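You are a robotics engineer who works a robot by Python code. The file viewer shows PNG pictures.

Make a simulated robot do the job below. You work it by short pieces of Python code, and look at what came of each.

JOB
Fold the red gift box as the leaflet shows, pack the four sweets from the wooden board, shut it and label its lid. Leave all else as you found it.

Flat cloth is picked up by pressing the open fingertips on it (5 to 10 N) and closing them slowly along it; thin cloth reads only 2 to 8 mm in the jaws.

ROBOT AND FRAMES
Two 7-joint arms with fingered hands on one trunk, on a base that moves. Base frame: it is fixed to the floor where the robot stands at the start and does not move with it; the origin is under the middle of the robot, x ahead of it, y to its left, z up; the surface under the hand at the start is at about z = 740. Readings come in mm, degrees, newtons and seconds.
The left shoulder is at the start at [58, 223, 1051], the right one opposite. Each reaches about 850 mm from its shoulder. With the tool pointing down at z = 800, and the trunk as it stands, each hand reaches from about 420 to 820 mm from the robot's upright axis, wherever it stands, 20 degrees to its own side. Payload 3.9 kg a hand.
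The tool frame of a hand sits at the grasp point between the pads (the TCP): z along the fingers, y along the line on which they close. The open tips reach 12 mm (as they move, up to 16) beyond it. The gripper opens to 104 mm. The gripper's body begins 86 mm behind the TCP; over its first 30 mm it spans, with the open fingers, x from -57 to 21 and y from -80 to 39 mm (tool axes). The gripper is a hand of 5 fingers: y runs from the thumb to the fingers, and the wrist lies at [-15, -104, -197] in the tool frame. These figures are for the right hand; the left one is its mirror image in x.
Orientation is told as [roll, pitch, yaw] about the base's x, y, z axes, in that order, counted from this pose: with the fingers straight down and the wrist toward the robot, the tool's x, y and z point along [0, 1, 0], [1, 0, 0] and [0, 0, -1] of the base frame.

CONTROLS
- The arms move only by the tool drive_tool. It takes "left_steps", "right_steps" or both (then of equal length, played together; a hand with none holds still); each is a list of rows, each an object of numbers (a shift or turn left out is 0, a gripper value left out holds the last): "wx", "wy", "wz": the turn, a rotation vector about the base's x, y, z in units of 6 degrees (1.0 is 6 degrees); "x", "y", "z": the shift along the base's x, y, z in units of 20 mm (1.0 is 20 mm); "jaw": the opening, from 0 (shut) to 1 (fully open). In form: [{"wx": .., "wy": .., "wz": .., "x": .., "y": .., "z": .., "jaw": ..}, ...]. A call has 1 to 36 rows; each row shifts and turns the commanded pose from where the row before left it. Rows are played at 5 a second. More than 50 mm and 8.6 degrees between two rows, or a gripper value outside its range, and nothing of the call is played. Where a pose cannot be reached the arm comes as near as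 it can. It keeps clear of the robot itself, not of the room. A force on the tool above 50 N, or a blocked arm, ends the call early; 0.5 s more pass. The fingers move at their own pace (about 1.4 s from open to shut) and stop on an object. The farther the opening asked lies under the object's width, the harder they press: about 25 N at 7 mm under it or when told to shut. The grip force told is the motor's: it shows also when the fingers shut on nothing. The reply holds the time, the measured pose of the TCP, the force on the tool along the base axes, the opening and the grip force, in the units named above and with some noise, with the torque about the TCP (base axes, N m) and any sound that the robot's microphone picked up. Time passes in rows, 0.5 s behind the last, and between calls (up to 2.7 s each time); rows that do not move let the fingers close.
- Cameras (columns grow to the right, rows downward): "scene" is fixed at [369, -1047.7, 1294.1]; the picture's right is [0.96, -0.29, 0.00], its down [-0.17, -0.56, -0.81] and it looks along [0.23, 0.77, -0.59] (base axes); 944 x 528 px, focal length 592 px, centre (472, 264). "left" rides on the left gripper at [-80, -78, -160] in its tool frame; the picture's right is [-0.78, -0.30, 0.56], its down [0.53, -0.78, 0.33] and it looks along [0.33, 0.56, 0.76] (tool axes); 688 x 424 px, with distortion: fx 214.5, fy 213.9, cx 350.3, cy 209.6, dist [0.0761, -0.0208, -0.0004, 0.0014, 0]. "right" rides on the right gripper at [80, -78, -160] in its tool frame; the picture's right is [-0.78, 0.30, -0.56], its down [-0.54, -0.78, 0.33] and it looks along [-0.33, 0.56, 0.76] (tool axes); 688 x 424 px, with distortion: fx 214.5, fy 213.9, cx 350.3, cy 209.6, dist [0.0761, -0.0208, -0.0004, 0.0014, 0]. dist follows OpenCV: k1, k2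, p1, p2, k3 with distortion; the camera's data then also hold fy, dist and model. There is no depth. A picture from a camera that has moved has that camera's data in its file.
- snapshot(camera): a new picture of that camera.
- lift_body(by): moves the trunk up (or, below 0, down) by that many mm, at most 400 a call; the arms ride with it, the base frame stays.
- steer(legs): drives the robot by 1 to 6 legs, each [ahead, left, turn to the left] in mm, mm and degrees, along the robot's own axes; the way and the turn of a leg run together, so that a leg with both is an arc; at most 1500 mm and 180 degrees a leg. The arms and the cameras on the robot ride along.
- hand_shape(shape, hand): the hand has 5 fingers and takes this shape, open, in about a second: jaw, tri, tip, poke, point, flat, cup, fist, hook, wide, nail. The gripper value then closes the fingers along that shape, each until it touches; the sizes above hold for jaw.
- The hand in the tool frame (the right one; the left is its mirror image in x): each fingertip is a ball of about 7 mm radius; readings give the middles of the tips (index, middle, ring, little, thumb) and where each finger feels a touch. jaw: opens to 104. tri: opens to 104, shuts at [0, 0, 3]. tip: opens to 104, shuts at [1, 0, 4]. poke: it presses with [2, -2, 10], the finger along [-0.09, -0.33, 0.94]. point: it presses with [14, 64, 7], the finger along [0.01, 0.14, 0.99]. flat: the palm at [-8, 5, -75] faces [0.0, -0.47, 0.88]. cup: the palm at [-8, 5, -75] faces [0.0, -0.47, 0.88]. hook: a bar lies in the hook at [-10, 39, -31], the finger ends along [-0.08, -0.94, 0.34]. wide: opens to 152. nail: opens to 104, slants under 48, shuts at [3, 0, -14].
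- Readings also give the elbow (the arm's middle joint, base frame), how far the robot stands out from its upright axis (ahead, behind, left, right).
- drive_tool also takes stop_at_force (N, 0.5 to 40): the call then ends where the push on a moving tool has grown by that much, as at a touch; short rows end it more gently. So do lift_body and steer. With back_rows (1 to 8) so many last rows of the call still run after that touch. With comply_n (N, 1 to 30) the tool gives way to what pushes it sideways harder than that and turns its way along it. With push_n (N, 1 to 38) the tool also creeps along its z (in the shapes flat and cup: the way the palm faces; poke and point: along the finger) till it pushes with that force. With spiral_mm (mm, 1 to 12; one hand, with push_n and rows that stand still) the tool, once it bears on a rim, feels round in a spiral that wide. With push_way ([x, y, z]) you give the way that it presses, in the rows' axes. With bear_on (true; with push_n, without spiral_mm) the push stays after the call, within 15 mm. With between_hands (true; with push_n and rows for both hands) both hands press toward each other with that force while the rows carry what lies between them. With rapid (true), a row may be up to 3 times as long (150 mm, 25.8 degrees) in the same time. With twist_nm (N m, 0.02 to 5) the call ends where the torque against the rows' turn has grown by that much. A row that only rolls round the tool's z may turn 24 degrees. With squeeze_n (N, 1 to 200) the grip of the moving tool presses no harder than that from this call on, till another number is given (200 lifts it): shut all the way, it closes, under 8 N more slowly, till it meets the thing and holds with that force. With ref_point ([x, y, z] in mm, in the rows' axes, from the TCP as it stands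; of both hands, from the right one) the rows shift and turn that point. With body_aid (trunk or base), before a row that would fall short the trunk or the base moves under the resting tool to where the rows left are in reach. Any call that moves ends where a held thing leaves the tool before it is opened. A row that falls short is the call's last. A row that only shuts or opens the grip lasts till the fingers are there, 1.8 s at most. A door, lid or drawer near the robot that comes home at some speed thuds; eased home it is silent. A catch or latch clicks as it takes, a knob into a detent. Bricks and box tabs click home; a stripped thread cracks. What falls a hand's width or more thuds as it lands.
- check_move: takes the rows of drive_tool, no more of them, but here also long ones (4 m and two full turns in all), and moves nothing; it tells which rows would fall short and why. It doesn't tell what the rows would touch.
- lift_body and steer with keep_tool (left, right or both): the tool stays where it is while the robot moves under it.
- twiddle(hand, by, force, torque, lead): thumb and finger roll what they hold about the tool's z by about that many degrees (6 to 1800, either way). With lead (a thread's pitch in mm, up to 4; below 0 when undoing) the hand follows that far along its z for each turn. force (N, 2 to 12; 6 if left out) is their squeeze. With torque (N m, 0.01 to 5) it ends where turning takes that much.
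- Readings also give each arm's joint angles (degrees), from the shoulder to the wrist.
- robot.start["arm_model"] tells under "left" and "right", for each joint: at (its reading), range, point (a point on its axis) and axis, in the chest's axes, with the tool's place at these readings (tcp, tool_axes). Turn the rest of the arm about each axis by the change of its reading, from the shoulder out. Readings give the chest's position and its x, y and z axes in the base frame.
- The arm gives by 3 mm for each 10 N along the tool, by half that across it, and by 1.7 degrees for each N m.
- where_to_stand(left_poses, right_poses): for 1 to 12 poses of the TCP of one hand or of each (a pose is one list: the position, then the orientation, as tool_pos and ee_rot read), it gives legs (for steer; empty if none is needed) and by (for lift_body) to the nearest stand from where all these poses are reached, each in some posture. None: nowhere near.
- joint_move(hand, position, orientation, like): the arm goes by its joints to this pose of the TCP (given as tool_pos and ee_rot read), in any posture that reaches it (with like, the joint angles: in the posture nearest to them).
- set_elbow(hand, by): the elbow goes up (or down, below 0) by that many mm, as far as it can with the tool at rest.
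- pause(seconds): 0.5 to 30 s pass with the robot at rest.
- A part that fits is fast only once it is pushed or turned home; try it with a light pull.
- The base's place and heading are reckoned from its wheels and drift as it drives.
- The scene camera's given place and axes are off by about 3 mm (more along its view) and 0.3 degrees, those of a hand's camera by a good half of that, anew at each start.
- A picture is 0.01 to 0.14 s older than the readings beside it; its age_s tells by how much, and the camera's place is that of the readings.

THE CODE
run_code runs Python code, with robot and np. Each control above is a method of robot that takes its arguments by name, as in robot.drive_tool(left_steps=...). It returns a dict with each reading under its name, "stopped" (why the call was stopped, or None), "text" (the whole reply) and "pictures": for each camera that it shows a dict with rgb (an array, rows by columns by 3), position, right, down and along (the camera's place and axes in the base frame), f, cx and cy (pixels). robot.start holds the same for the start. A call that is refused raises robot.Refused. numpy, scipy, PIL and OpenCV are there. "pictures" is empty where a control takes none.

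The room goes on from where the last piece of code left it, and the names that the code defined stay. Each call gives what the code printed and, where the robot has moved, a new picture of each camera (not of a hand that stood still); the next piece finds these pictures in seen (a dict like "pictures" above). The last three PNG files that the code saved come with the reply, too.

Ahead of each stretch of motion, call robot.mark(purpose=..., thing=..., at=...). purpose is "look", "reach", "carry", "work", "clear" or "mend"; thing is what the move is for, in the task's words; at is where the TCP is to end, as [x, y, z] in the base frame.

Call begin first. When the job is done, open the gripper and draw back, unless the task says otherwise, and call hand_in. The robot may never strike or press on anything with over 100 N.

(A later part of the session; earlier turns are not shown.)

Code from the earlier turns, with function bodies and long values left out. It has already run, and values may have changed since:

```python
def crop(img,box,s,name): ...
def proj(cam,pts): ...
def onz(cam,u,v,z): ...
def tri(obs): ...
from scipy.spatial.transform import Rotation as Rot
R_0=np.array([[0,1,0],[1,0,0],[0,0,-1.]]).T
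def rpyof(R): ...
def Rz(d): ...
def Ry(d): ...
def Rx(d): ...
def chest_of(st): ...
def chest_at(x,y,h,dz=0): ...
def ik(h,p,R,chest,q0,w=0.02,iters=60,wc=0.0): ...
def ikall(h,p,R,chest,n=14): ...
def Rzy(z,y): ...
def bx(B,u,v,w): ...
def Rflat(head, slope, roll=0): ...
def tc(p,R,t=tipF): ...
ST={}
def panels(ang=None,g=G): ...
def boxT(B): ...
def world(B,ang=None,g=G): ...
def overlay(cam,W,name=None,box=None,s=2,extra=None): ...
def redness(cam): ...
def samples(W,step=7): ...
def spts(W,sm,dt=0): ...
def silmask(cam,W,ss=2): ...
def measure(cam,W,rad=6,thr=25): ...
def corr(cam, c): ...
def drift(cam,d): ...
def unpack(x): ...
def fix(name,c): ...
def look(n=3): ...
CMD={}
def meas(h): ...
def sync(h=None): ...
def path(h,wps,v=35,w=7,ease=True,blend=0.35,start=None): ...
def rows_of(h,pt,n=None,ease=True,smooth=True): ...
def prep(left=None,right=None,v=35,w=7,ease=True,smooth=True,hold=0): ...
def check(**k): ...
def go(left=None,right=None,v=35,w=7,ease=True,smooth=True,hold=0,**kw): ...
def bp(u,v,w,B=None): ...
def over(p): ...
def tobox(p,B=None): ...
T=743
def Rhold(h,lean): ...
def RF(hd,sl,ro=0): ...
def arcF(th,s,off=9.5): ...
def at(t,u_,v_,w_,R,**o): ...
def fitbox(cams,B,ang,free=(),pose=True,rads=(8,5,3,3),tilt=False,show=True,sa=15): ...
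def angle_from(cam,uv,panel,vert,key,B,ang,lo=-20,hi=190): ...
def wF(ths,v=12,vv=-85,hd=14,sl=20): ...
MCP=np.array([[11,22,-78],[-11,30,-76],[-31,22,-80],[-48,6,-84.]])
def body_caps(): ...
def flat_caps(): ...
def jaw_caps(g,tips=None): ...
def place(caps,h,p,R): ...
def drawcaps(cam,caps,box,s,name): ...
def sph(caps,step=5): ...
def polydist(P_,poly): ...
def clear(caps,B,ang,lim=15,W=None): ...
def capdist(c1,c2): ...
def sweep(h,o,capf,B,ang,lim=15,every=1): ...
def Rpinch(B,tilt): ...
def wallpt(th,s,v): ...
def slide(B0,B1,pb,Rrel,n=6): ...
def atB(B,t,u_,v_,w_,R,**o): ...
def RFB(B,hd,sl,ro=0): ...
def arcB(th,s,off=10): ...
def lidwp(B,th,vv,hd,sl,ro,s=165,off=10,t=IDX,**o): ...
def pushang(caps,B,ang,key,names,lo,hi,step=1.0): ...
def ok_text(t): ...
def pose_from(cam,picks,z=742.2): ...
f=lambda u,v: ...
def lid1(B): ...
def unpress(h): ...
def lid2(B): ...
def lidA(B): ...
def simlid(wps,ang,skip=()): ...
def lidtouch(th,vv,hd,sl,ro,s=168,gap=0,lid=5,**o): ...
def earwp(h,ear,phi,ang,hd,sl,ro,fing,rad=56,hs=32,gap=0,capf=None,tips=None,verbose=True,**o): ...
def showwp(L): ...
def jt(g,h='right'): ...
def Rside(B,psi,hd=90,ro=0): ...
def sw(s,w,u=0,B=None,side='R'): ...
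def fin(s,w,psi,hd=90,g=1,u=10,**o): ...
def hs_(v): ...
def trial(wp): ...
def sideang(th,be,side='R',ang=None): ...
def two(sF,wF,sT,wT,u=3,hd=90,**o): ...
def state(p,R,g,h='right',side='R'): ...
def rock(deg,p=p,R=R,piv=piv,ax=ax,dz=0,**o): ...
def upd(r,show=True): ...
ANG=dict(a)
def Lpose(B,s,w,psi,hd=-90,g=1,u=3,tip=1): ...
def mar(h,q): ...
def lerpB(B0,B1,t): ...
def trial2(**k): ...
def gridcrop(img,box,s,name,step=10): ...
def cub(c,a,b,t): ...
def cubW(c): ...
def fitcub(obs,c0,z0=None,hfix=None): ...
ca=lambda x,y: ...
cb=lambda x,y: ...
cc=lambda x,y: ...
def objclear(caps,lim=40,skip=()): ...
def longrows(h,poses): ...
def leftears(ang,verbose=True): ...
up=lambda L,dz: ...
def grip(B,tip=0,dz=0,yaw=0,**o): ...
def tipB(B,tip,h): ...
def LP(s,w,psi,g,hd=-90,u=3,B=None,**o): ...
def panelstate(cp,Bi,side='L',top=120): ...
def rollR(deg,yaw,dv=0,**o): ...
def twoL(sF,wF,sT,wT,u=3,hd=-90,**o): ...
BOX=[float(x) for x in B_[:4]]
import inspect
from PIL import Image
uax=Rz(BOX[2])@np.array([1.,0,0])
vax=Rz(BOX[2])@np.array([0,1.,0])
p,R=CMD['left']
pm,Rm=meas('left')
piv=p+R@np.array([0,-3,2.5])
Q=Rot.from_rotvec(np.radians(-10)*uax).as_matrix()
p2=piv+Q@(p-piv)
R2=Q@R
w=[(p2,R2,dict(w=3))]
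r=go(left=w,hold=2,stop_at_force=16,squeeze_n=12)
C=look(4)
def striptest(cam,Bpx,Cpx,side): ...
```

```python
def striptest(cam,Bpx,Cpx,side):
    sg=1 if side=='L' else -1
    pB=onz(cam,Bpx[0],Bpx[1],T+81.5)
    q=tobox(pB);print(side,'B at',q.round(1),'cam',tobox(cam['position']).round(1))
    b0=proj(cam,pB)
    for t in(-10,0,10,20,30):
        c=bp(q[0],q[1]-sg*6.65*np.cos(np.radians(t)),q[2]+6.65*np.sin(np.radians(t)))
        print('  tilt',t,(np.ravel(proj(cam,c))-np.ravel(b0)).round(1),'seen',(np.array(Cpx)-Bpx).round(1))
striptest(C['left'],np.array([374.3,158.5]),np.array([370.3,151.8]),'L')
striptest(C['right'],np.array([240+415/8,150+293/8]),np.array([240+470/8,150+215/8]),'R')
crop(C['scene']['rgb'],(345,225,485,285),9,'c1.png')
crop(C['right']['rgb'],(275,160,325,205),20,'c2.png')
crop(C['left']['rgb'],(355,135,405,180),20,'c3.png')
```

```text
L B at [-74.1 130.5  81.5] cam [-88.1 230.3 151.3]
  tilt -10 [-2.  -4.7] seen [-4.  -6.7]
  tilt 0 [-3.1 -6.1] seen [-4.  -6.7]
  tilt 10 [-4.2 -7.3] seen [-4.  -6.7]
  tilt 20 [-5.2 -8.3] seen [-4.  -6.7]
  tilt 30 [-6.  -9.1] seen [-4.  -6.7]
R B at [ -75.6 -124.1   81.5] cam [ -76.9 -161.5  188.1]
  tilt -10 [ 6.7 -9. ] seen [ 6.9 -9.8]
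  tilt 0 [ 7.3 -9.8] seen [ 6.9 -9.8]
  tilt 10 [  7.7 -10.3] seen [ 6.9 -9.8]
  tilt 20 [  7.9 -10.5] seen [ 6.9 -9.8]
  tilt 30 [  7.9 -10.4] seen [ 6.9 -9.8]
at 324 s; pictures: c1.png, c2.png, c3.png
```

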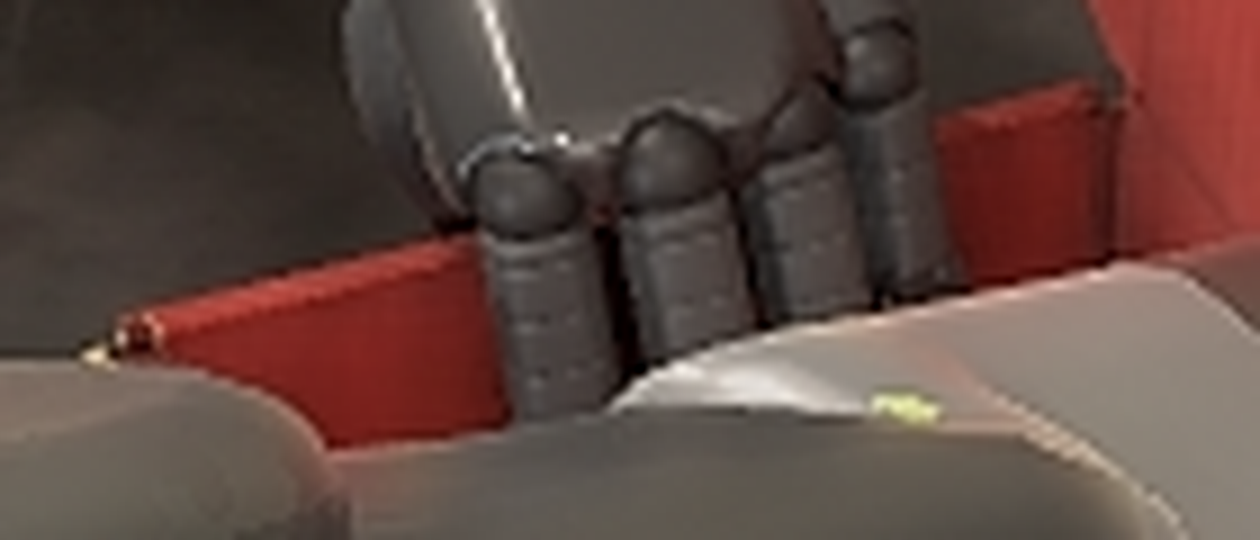

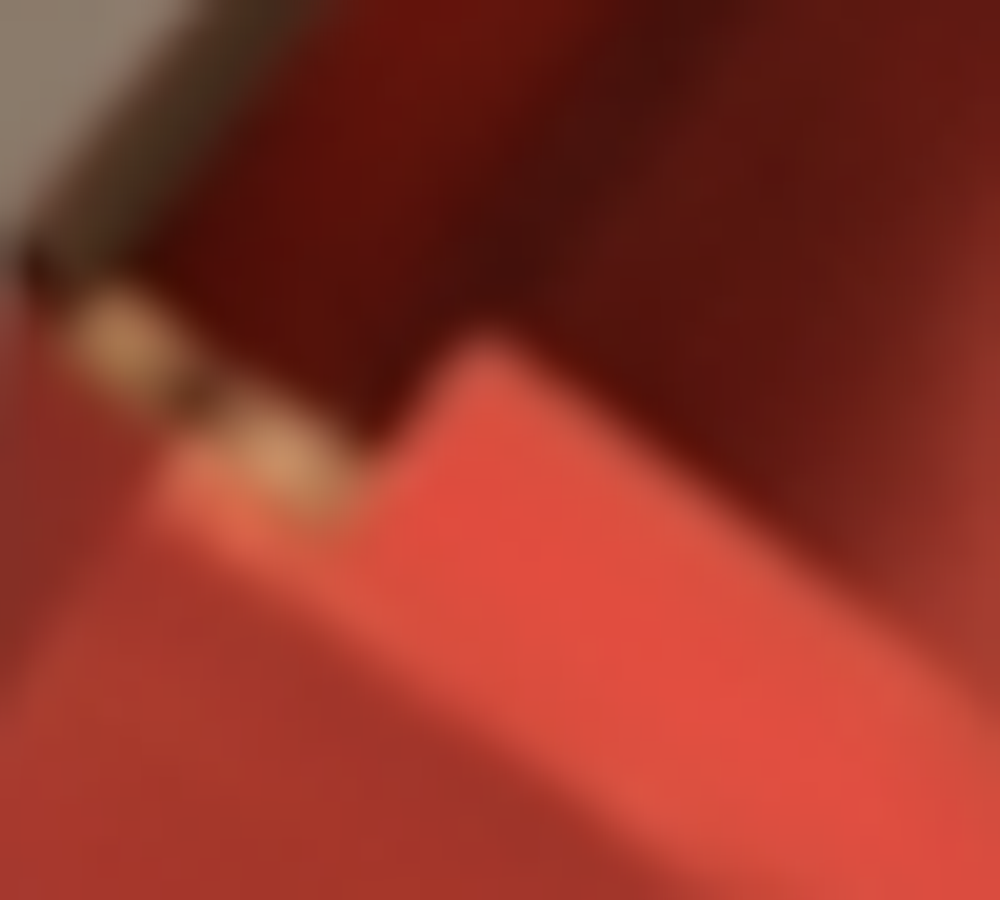

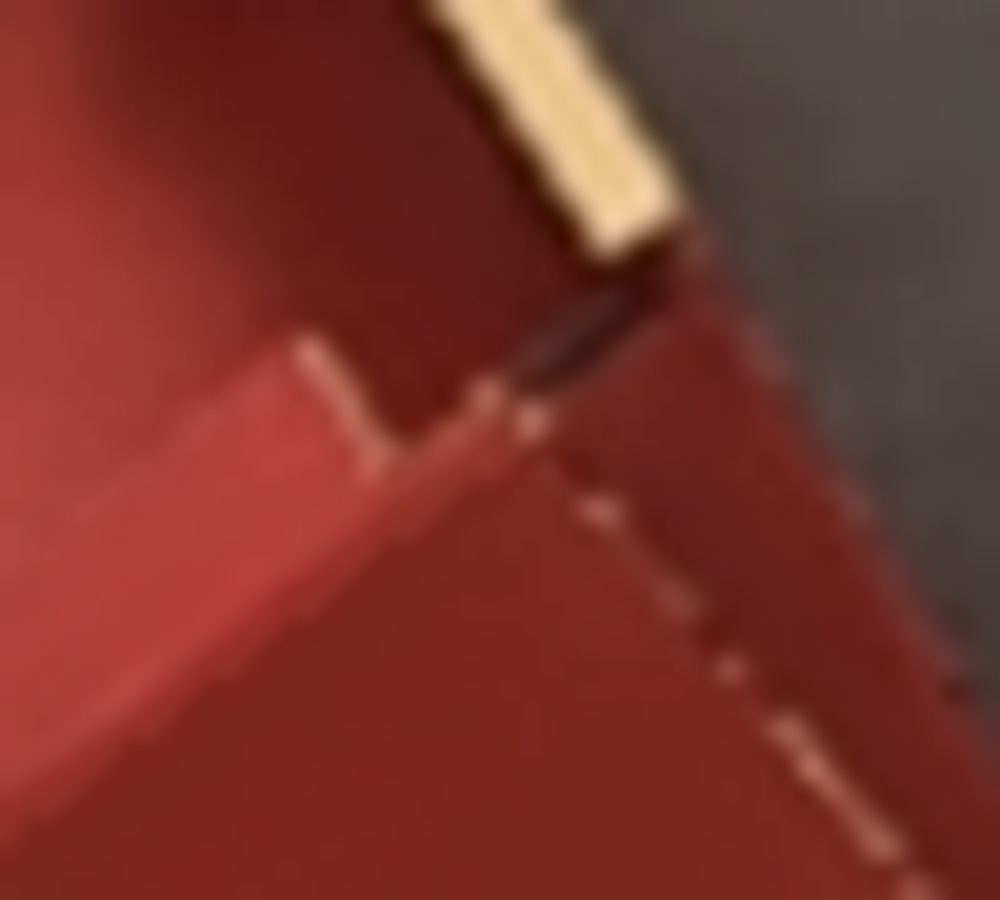

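```python
p,R=CMD['left'];piv=p+R@np.array([11,3,2.])
Q=Rot.from_rotvec(np.radians(9)*vax).as_matrix()@Rot.from_rotvec(np.radians(7)*uax).as_matrix()
p2=piv+Q@(p-piv);R2=Q@R
print(rpyof(R2),tobox(p2))
A2=dict(ANG);A2.update(sL=90,iL=90)
print(clear(place(jaw_caps(0.05),'left',p2+[0,0,8],R2),BOX,A2,25))
w=[(p2,R2,dict(w=3))]
print(trial2(left=w,hold=2))
robot.mark(purpose='work',thing='left inner wall of the red gift box',at=[float(x) for x in p2+[0,0,9]])
r=go(left=w,hold=2,stop_at_force=16)
if not r['stopped']: CMD['left']=(p2,R2)
print(ST['left_fingertips'])
C=look(4)
crop(C['left']['rgb'],(340,120,450,230),10,'c1.png');crop(C['right']['rgb'],(360,0,540,170),6,'c2.png')
```

```text
[ -9.05131322  -6.07853074 -81.5120835 ] [ -7.6038208  121.61085589   5.55814851]
{'floor': (0, 'M'), 'eFL': (-1, 'I'), 'Bk': (19, 'palm'), 'eBL': (-5, 'Lp'), 'lid': (21, 'Lp'), 'dL': (16, 'palm'), 'oL': (-6, 'Lp'), 'sL': (-10, 'Lp'), 'iL': (-10, 'Lp'), 'table': (3, 'M')}
7 rows: every row is in reach
t 325.4 stopped: None
  left [484.7, -365.8, 753.6] [-8.1, -6.6, -81.8] F [-0.3, 0.2, 9.6] M [0.06, -0.19, -0.2] gap 7.8 12.1 q [64, 43, -56, 87, 102, -72, -49]
  right [520.2, -600.4, 754.2] [1.7, 13.0, 101.3] F [-3.9, 0.5, 22.7] M [0.41, 0.23, 0.09] gap 6.3 25.4 q [110, 21, -124, 75, -46, 54, 112]
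  > left_mean force: [-0.1, -0.65, 9.24]
  > left_touch: [[-5.2, 4.6, 4.4], [11.1, 4.1, 0.5], [29.0, 6.6, 2.7], [41.3, 4.5, -12.4], [0.4, -4.4, 3.5]]
  > right_mean force: [-3.36, -0.53, 23.35]
  > right_touch: [[5.2, 6.3, 6.5], [-11.1, 3.4, 3.1], [-26.8, 0.7, 1.5], -, [1.6, -5.8, 2.4]]
   left rows 7 off [-0.5 -1.7  5. ] 1.1
[[-5.4, 9.2, 4.3], [10.7, 9.4, 1.6], [27.0, 10.2, 0.4], [41.7, 10.0, -11.9], [0.0, -10.8, 3.1]]
at 325 s; pictures: scene, left, c1.png, c2.png
```

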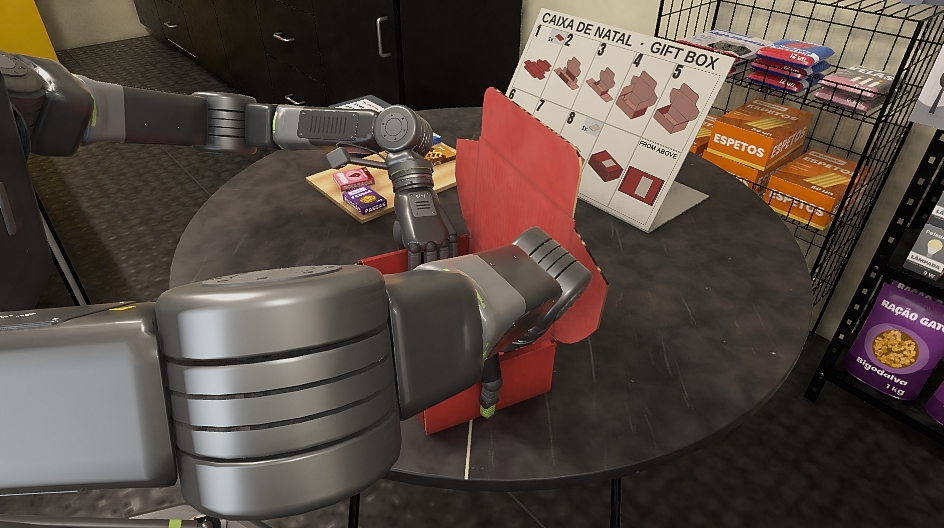

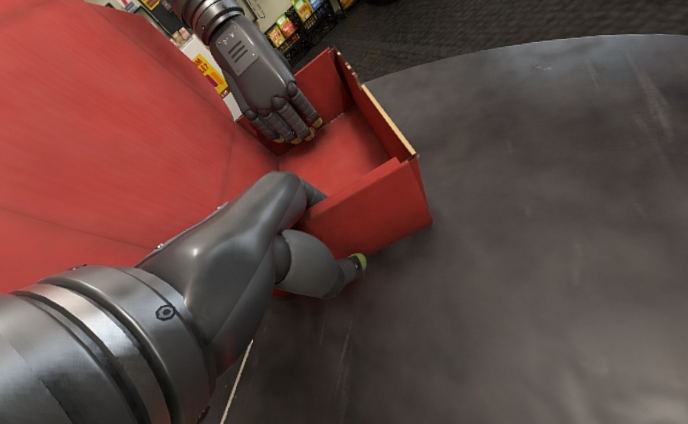

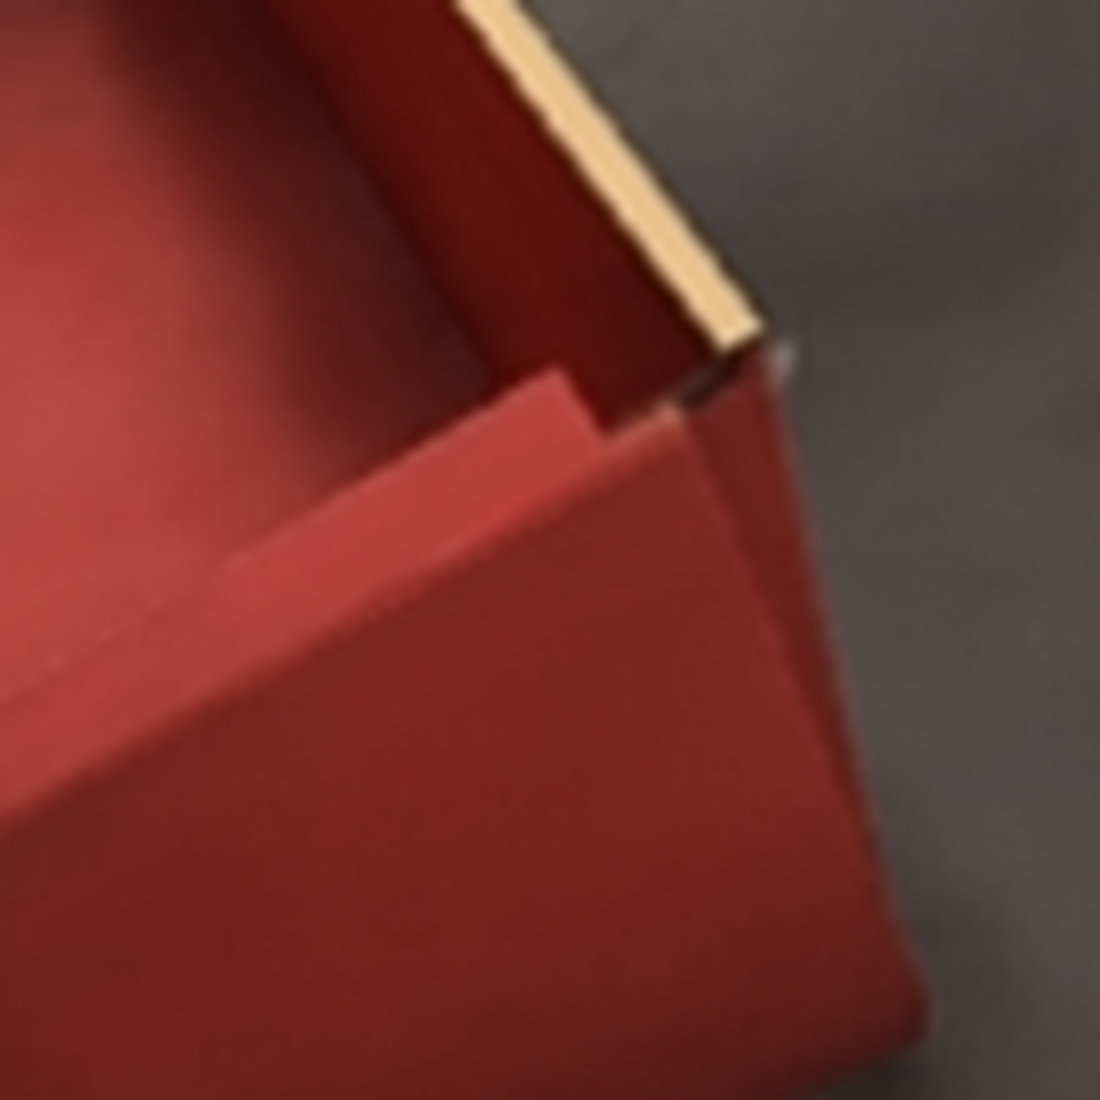

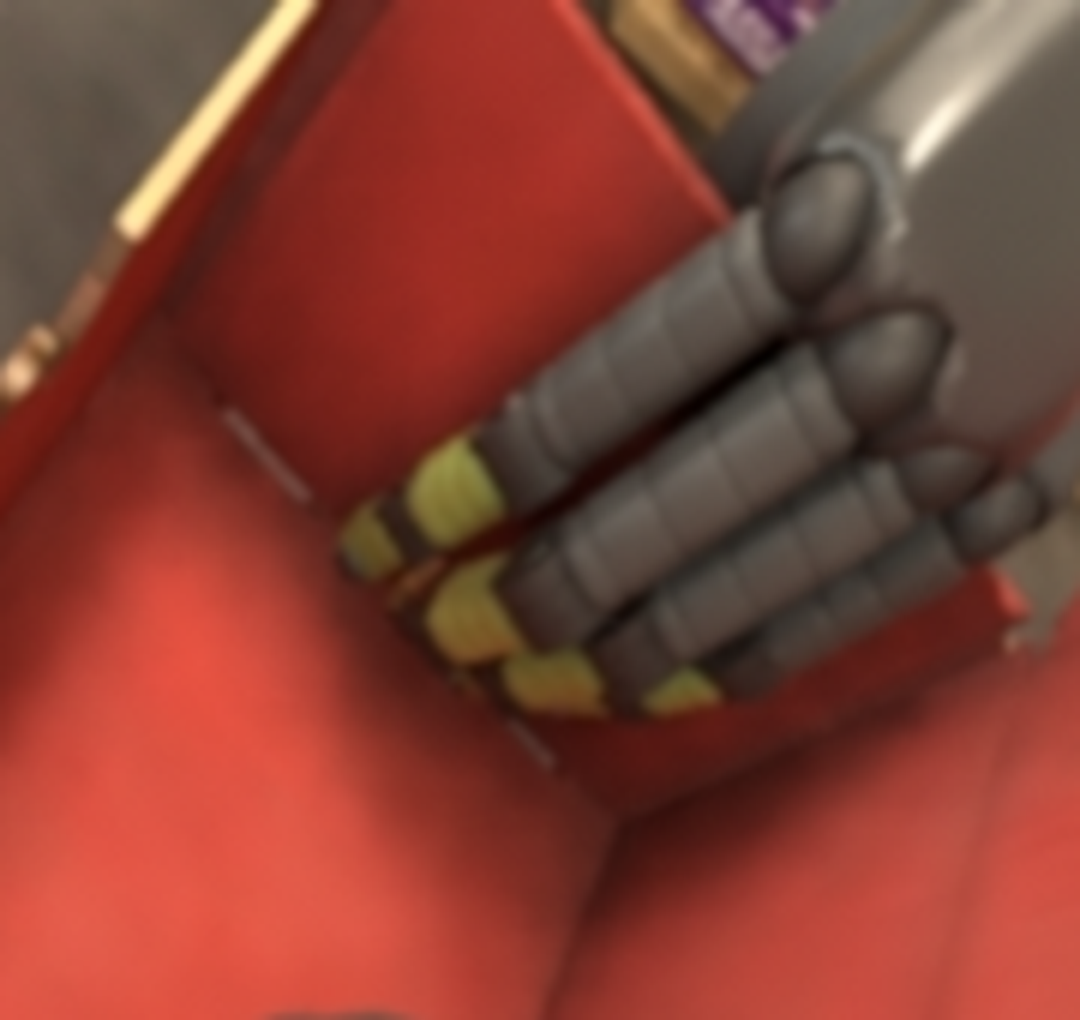

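```python
from scipy.ndimage import map_coordinates
def lineprof(img,a,b,half=6):
    a=np.array(a,float);b=np.array(b,float);d=(b-a)/np.linalg.norm(b-a);n=np.array([-d[1],d[0]])
    ss=np.arange(-half,half+.01,.5);out=[]
    for s in ss:
        P_=a+np.linspace(0.15,0.85,15)[:,None]*(b-a)+s*n
        out.append([map_coordinates(img[...,k].astype(float),[P_[:,1]-.5,P_[:,0]-.5],order=1).mean() for k in range(3)])
    return ss,np.array(out)
old=np.array(Image.open('cur_right.png').resize((688,424),Image.BOX))
C=look(8)
np.set_printoptions(linewidth=200,suppress=True)
for nm,img,a,b in[('L162',old,(392.3,78),(405.8,92.6)),('Lnow',C['right']['rgb'],(398,68.3),(411.4,83))]:
    ss,o=lineprof(img,a,b);print(nm);print(o.T.round(0).astype(int))
crop(C['left']['rgb'],(300,95,360,145),18,'c1.png');crop(C['right']['rgb'],(380,45,440,105),16,'c2.png');crop(old,(375,55,435,115),16,'c3.png')
```

```text
L162
[[116 116 115 114 113 112 111 110 111 116 124 133 139 142 139 133 128 126 127 129 132 135 138 140 142]
 [ 33  33  33  33  32  32  32  34  40  49  62  75  84  87  83  74  64  57  53  52  52  52  52  53  54]
 [ 25  25  25  25  25  24  25  26  31  40  52  64  73  76  72  63  54  47  43  42  42  42  42  43  43]]
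Lnow
[[ 97  95  94  93  91  90  88  86  85  87  91  97 103 105 104 100  97  95  96  97  99 101 103 105 107]
 [ 27  27  27  26  26  25  25  26  28  33  42  51  58  61  59  53  46  40  37  35  35  35  36  37  37]
 [ 21  21  21  20  20  20  19  20  22  27  35  44  50  53  50  44  38  32  29  28  28  28  28  29  29]]
at 325 s; pictures: c1.png, c2.png, c3.png
```

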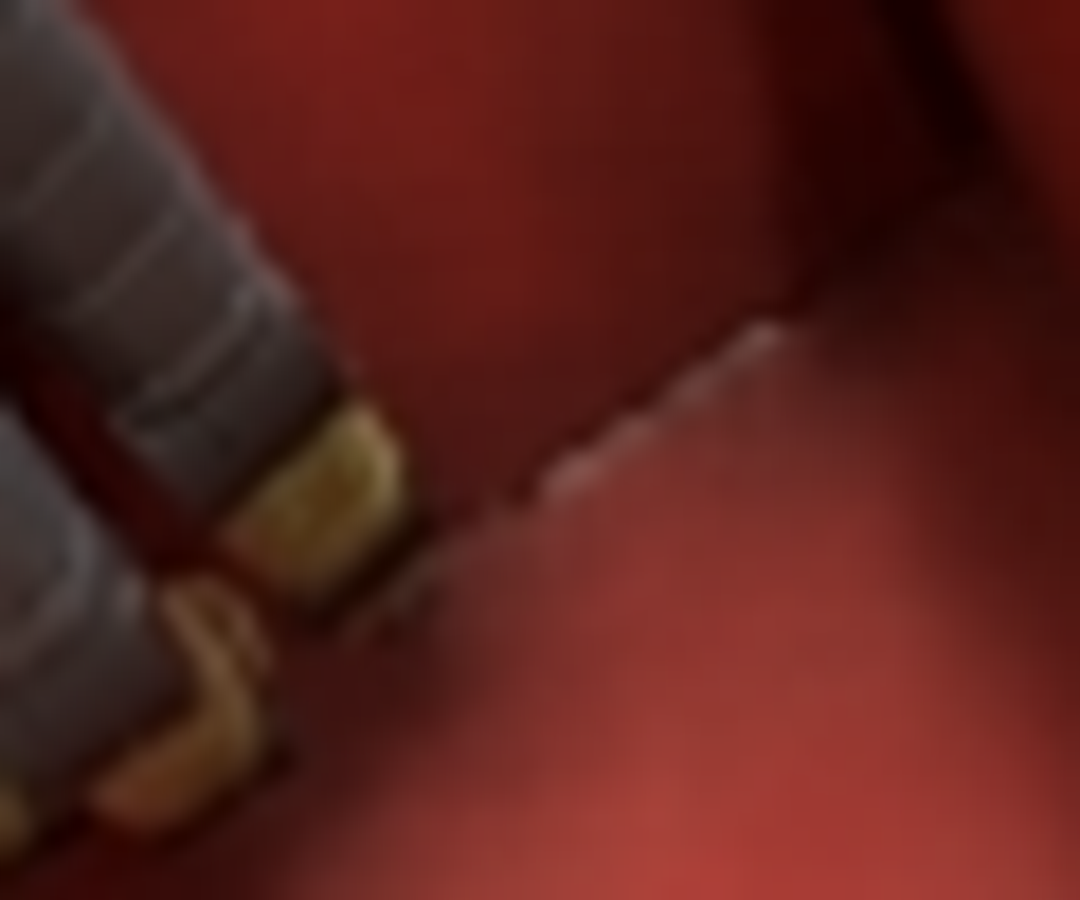

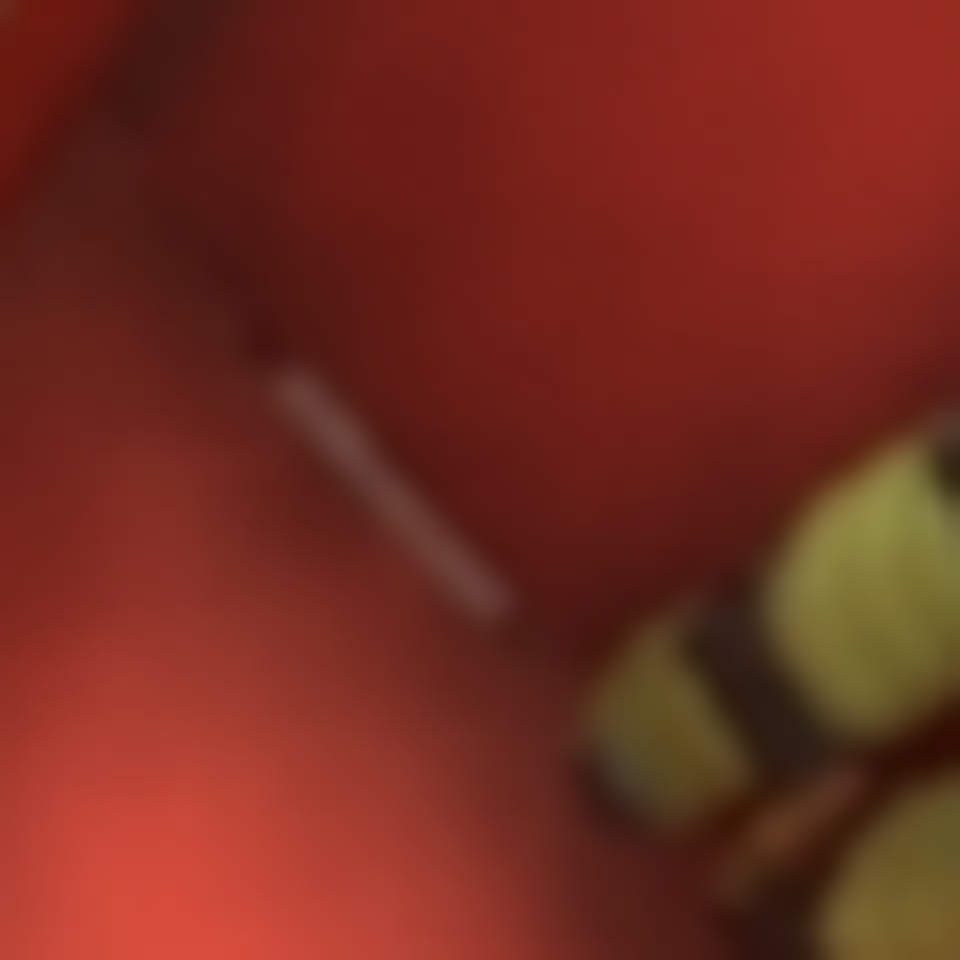

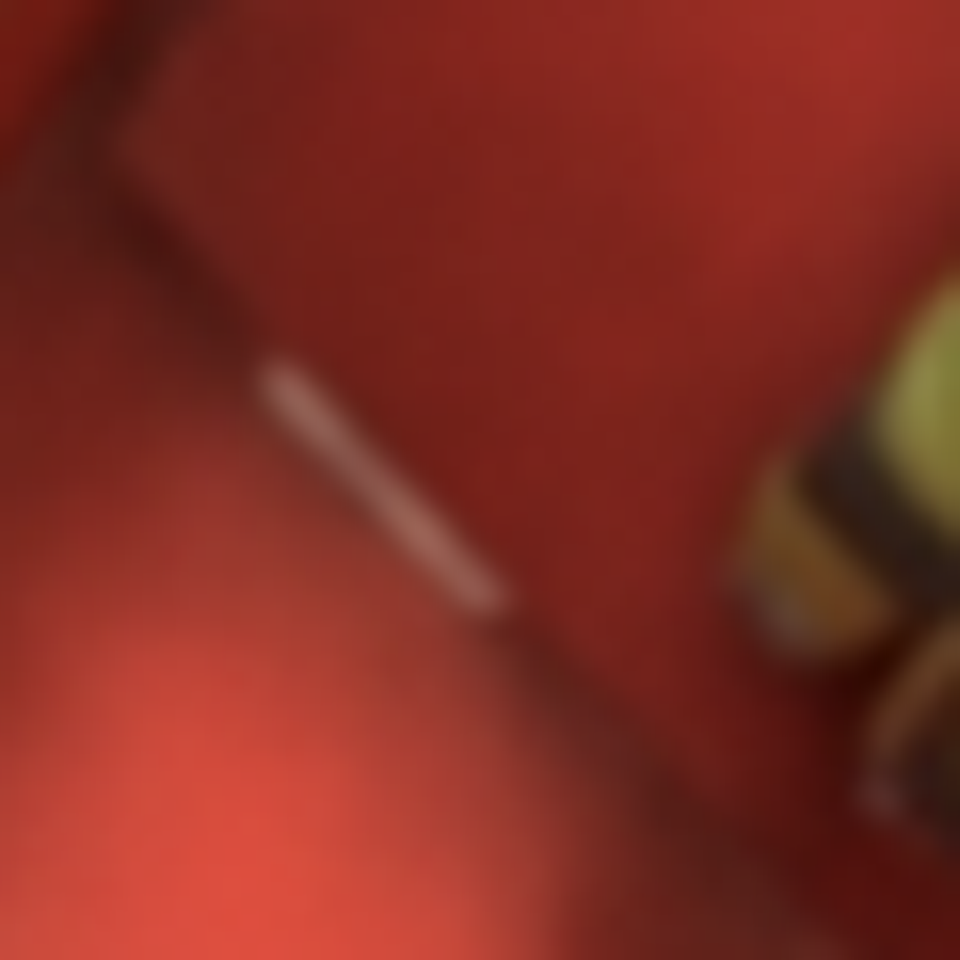

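```python
print(MCP)
gridcrop(C['scene']['rgb'],(345,245,385,275),28,'c1.png',5)
gridcrop(C['left']['rgb'],(380,140,425,180),24,'c2.png',5)
gridcrop(C['scene']['rgb'],(430,215,490,265),20,'c3.png',5)
```

```text
[[ 11.  22. -78.]
 [-11.  30. -76.]
 [-31.  22. -80.]
 [-48.   6. -84.]]
at 325 s; pictures: c1.png, c2.png, c3.png
```

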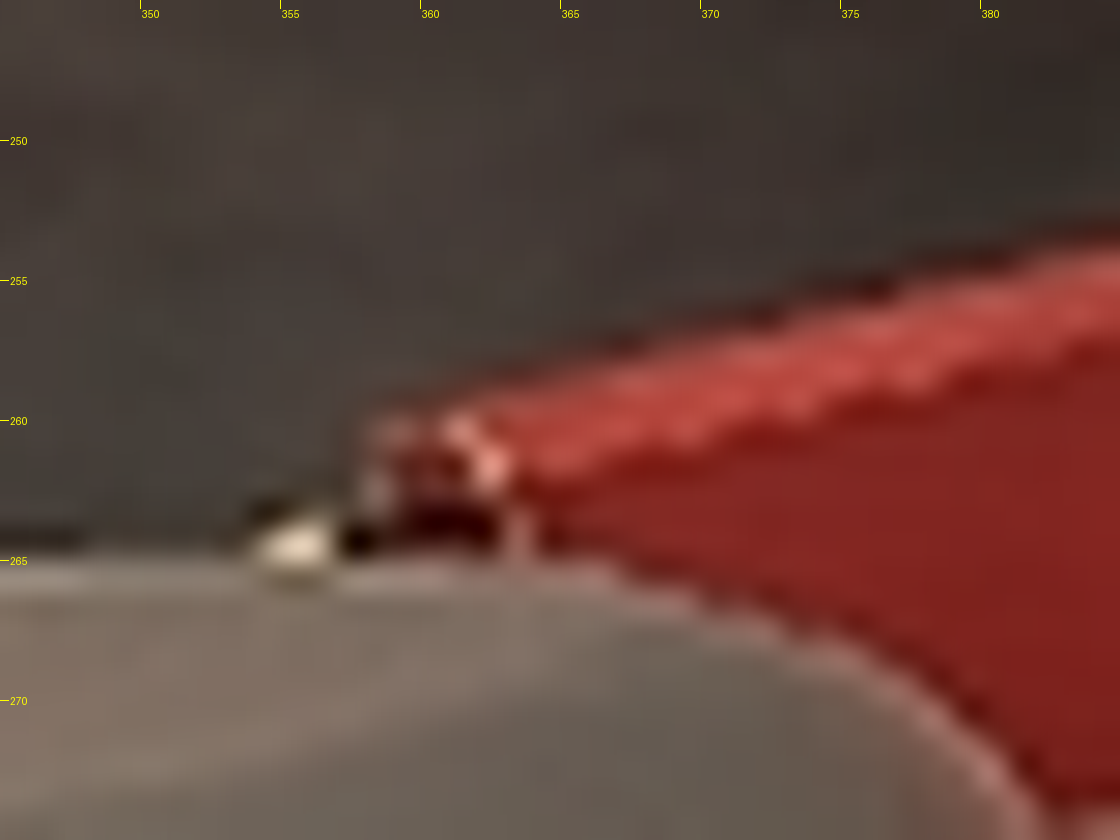

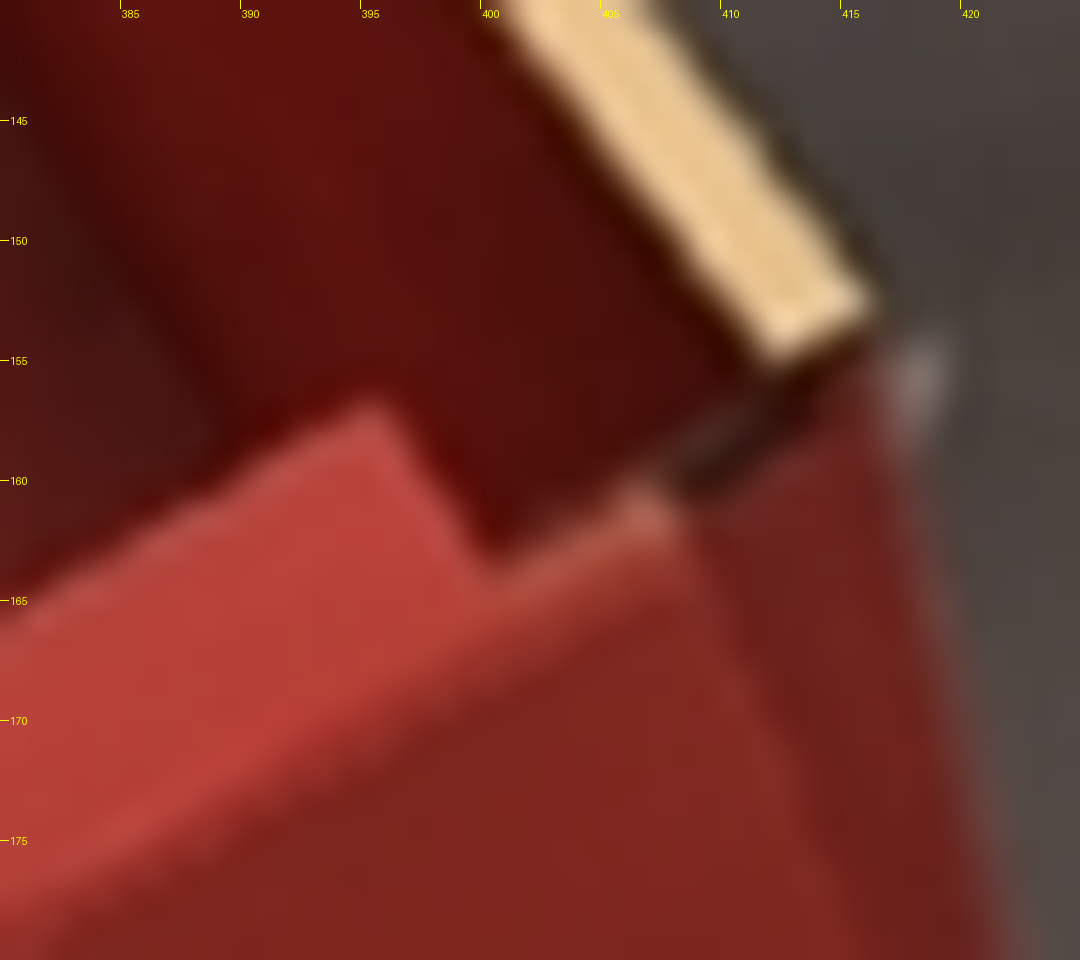

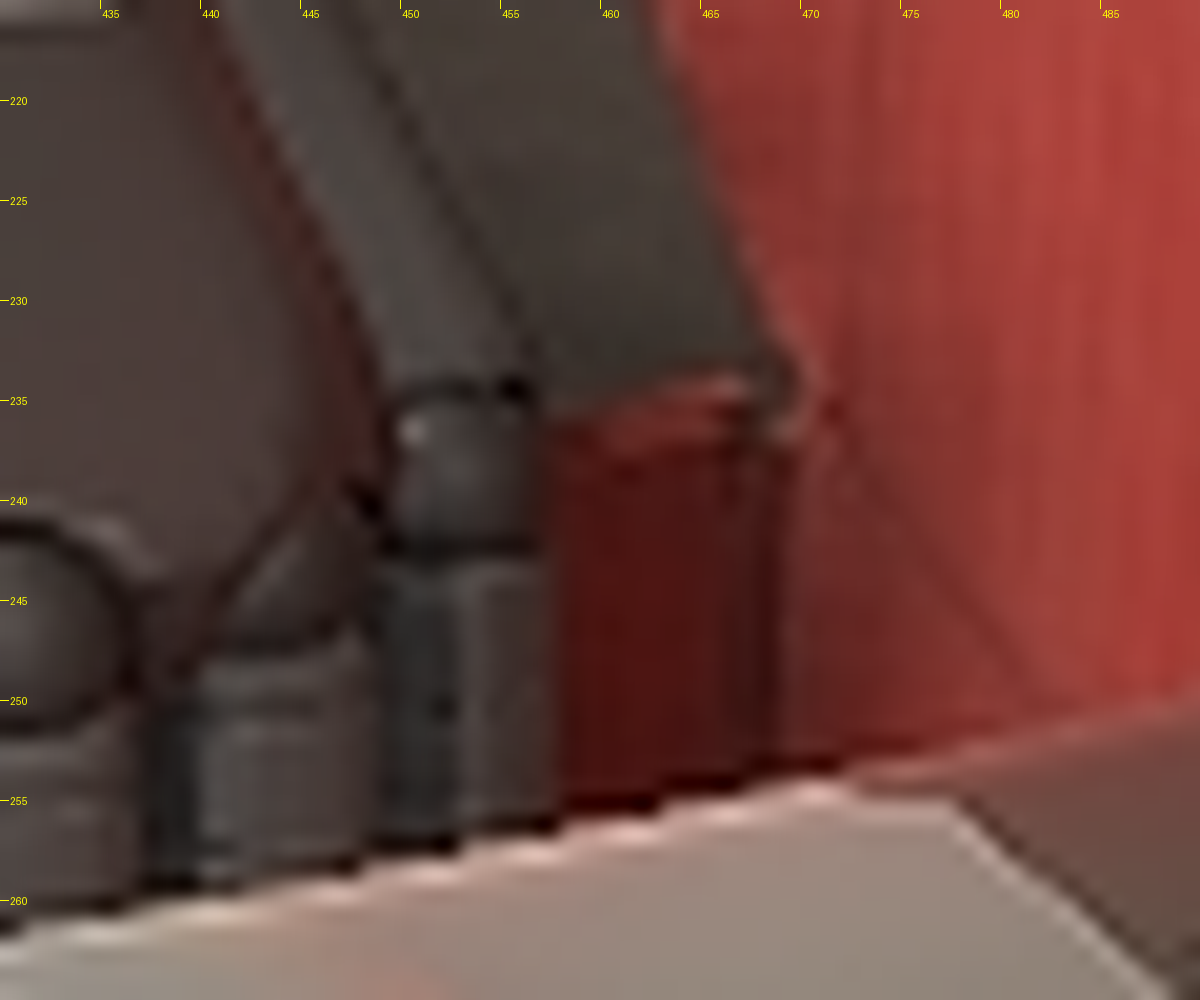

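```python
for nm,a,b in[('C',(395.6,156.6),(362.3,261.3)),('Ftop',(414,153.7),(355.6,264.4)),('Aouter',(407.5,162),(358.8,260.3))]:
    p_,e=tri([(C['left'],a[0]-.5,a[1]-.5),(C['scene'],b[0]-.5,b[1]-.5)]);print(nm,tobox(p_).round(1),np.round(e,1))
pm,Rm=meas('left')
for q in[(-76,116.5,81),(0,116.5,81),(20,116.5,81),(40,116.5,81),(55,116.5,81)]: print(q,(Rm.T@(bp(*q)-pm)).round(1))
```

```text
C [-76.8 118.7  80.3] [1.1 1.1]
Ftop [-86.3 120.5  76.6] [0.8 0.8]
Aouter [-80.4 125.5  78.4] [0.7 0.7]
(-76, 116.5, 81) [-76.9  10.7 -59.4]
(0, 116.5, 81) [ -1.6  11.6 -70. ]
(20, 116.5, 81) [ 18.2  11.9 -72.8]
(40, 116.5, 81) [ 38.   12.1 -75.6]
(55, 116.5, 81) [ 52.8  12.3 -77.7]
at 325 s; pictures: none, as the robot has not moved
```

```python
pl,Rl=meas('left');capsL=place(jaw_caps(0.05),'left',pl,Rl)
el=np.array(ST['left_elbow']);wr=pl+Rl@np.array([15,-104,-197.]);capsL.append(('fore',el,wr,50))
ANG.update(sL=90,iL=90)
pr,Rr=meas('right')
res=[]
for yaw in(7,25,40,55,70,85,100):
  for ta in(0,15,25,35):      # top leans toward the front
    for tb in(0,15,30):       # top leans toward the right
        R=Rz(BOX[2])@Ry(-ta)@Rx(tb)@Rz(yaw-BOX[2])@R_0
        tips=jt(0)@R.T;j=tips[:,2].argmin();p=bp(-60,118.3,80.5+7)-tips[j]
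        caps=place(jaw_caps(0),'right',p,R)
        d=capdist(caps,capsL)
        srt=np.sort(tips[:,2])
        res.append((yaw,ta,tb,'IMRLT'[j],round(srt[1]-srt[0],1),d,round(np.degrees(Rot.from_matrix(R@Rr.T).magnitude()))))
for x in res:
    if x[5][0]>15: print(x)
```

```text
(7, 25, 30, 'R', np.float64(3.3), (22, 'Mp', 'palm'), 100)
(7, 35, 0, 'T', np.float64(7.7), (18, 'M', 'palm'), 104)
(25, 15, 30, 'R', np.float64(1.6), (22, 'Mp', 'palm'), 85)
(25, 35, 0, 'T', np.float64(6.4), (16, 'M', 'palm'), 87)
(55, 0, 30, 'R', np.float64(0.6), (17, 'L', 'palm'), 62)
(85, 35, 30, 'T', np.float64(4.3), (16, 'R', 'palm'), 56)
(100, 25, 30, 'T', np.float64(3.1), (16, 'L', 'palm'), 50)
(100, 35, 30, 'T', np.float64(1.5), (22, 'R', 'palm'), 55)
at 325 s; pictures: none, as the robot has not moved
```

```python
res=[];ch=chest_of(ST);qR=ST['right_joint angles']
for g in(0.3,0.6,1.0):
 for yaw in(40,55,70,85,100):
  for ta in(10,20,30,40):
    for tb in(0,15,30):
        R=Rz(BOX[2])@Ry(-ta)@Rx(tb)@Rz(yaw-BOX[2])@R_0
        tips=jt(g)@R.T;p=bp(-64,118.3,80.5+7)-tips[0]
        caps=place(jaw_caps(g),'right',p,R)
        d=capdist(caps,capsL)
        if d[0]<25: continue
        cl=clear([c for c in caps if c[0]!='I'],BOX,ANG,7)
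        if cl: continue
        q,ep,er,pts=ik('right',p,R,ch,qR)
        res.append((g,yaw,ta,tb,d,round(np.degrees(Rot.from_matrix(R@Rr.T).magnitude())),q.round().astype(int).tolist(),round(ep)))
for x in res: print(x)
```

```text
(0.6, 40, 30, 0, (26, 'R', 'palm'), 72, [123, -6, -129, 124, 20, -73, 117], 0)
(0.6, 40, 40, 0, (29, 'R', 'palm'), 77, [114, -7, -129, 123, 9, -87, 112], 0)
(1.0, 40, 30, 0, (26, 'R', 'palm'), 72, [122, -6, -130, 127, 18, -77, 119], 0)
(1.0, 40, 40, 0, (28, 'R', 'palm'), 77, [110, -5, -130, 126, 5, -91, 111], 0)
at 325 s; pictures: none, as the robot has not moved
```

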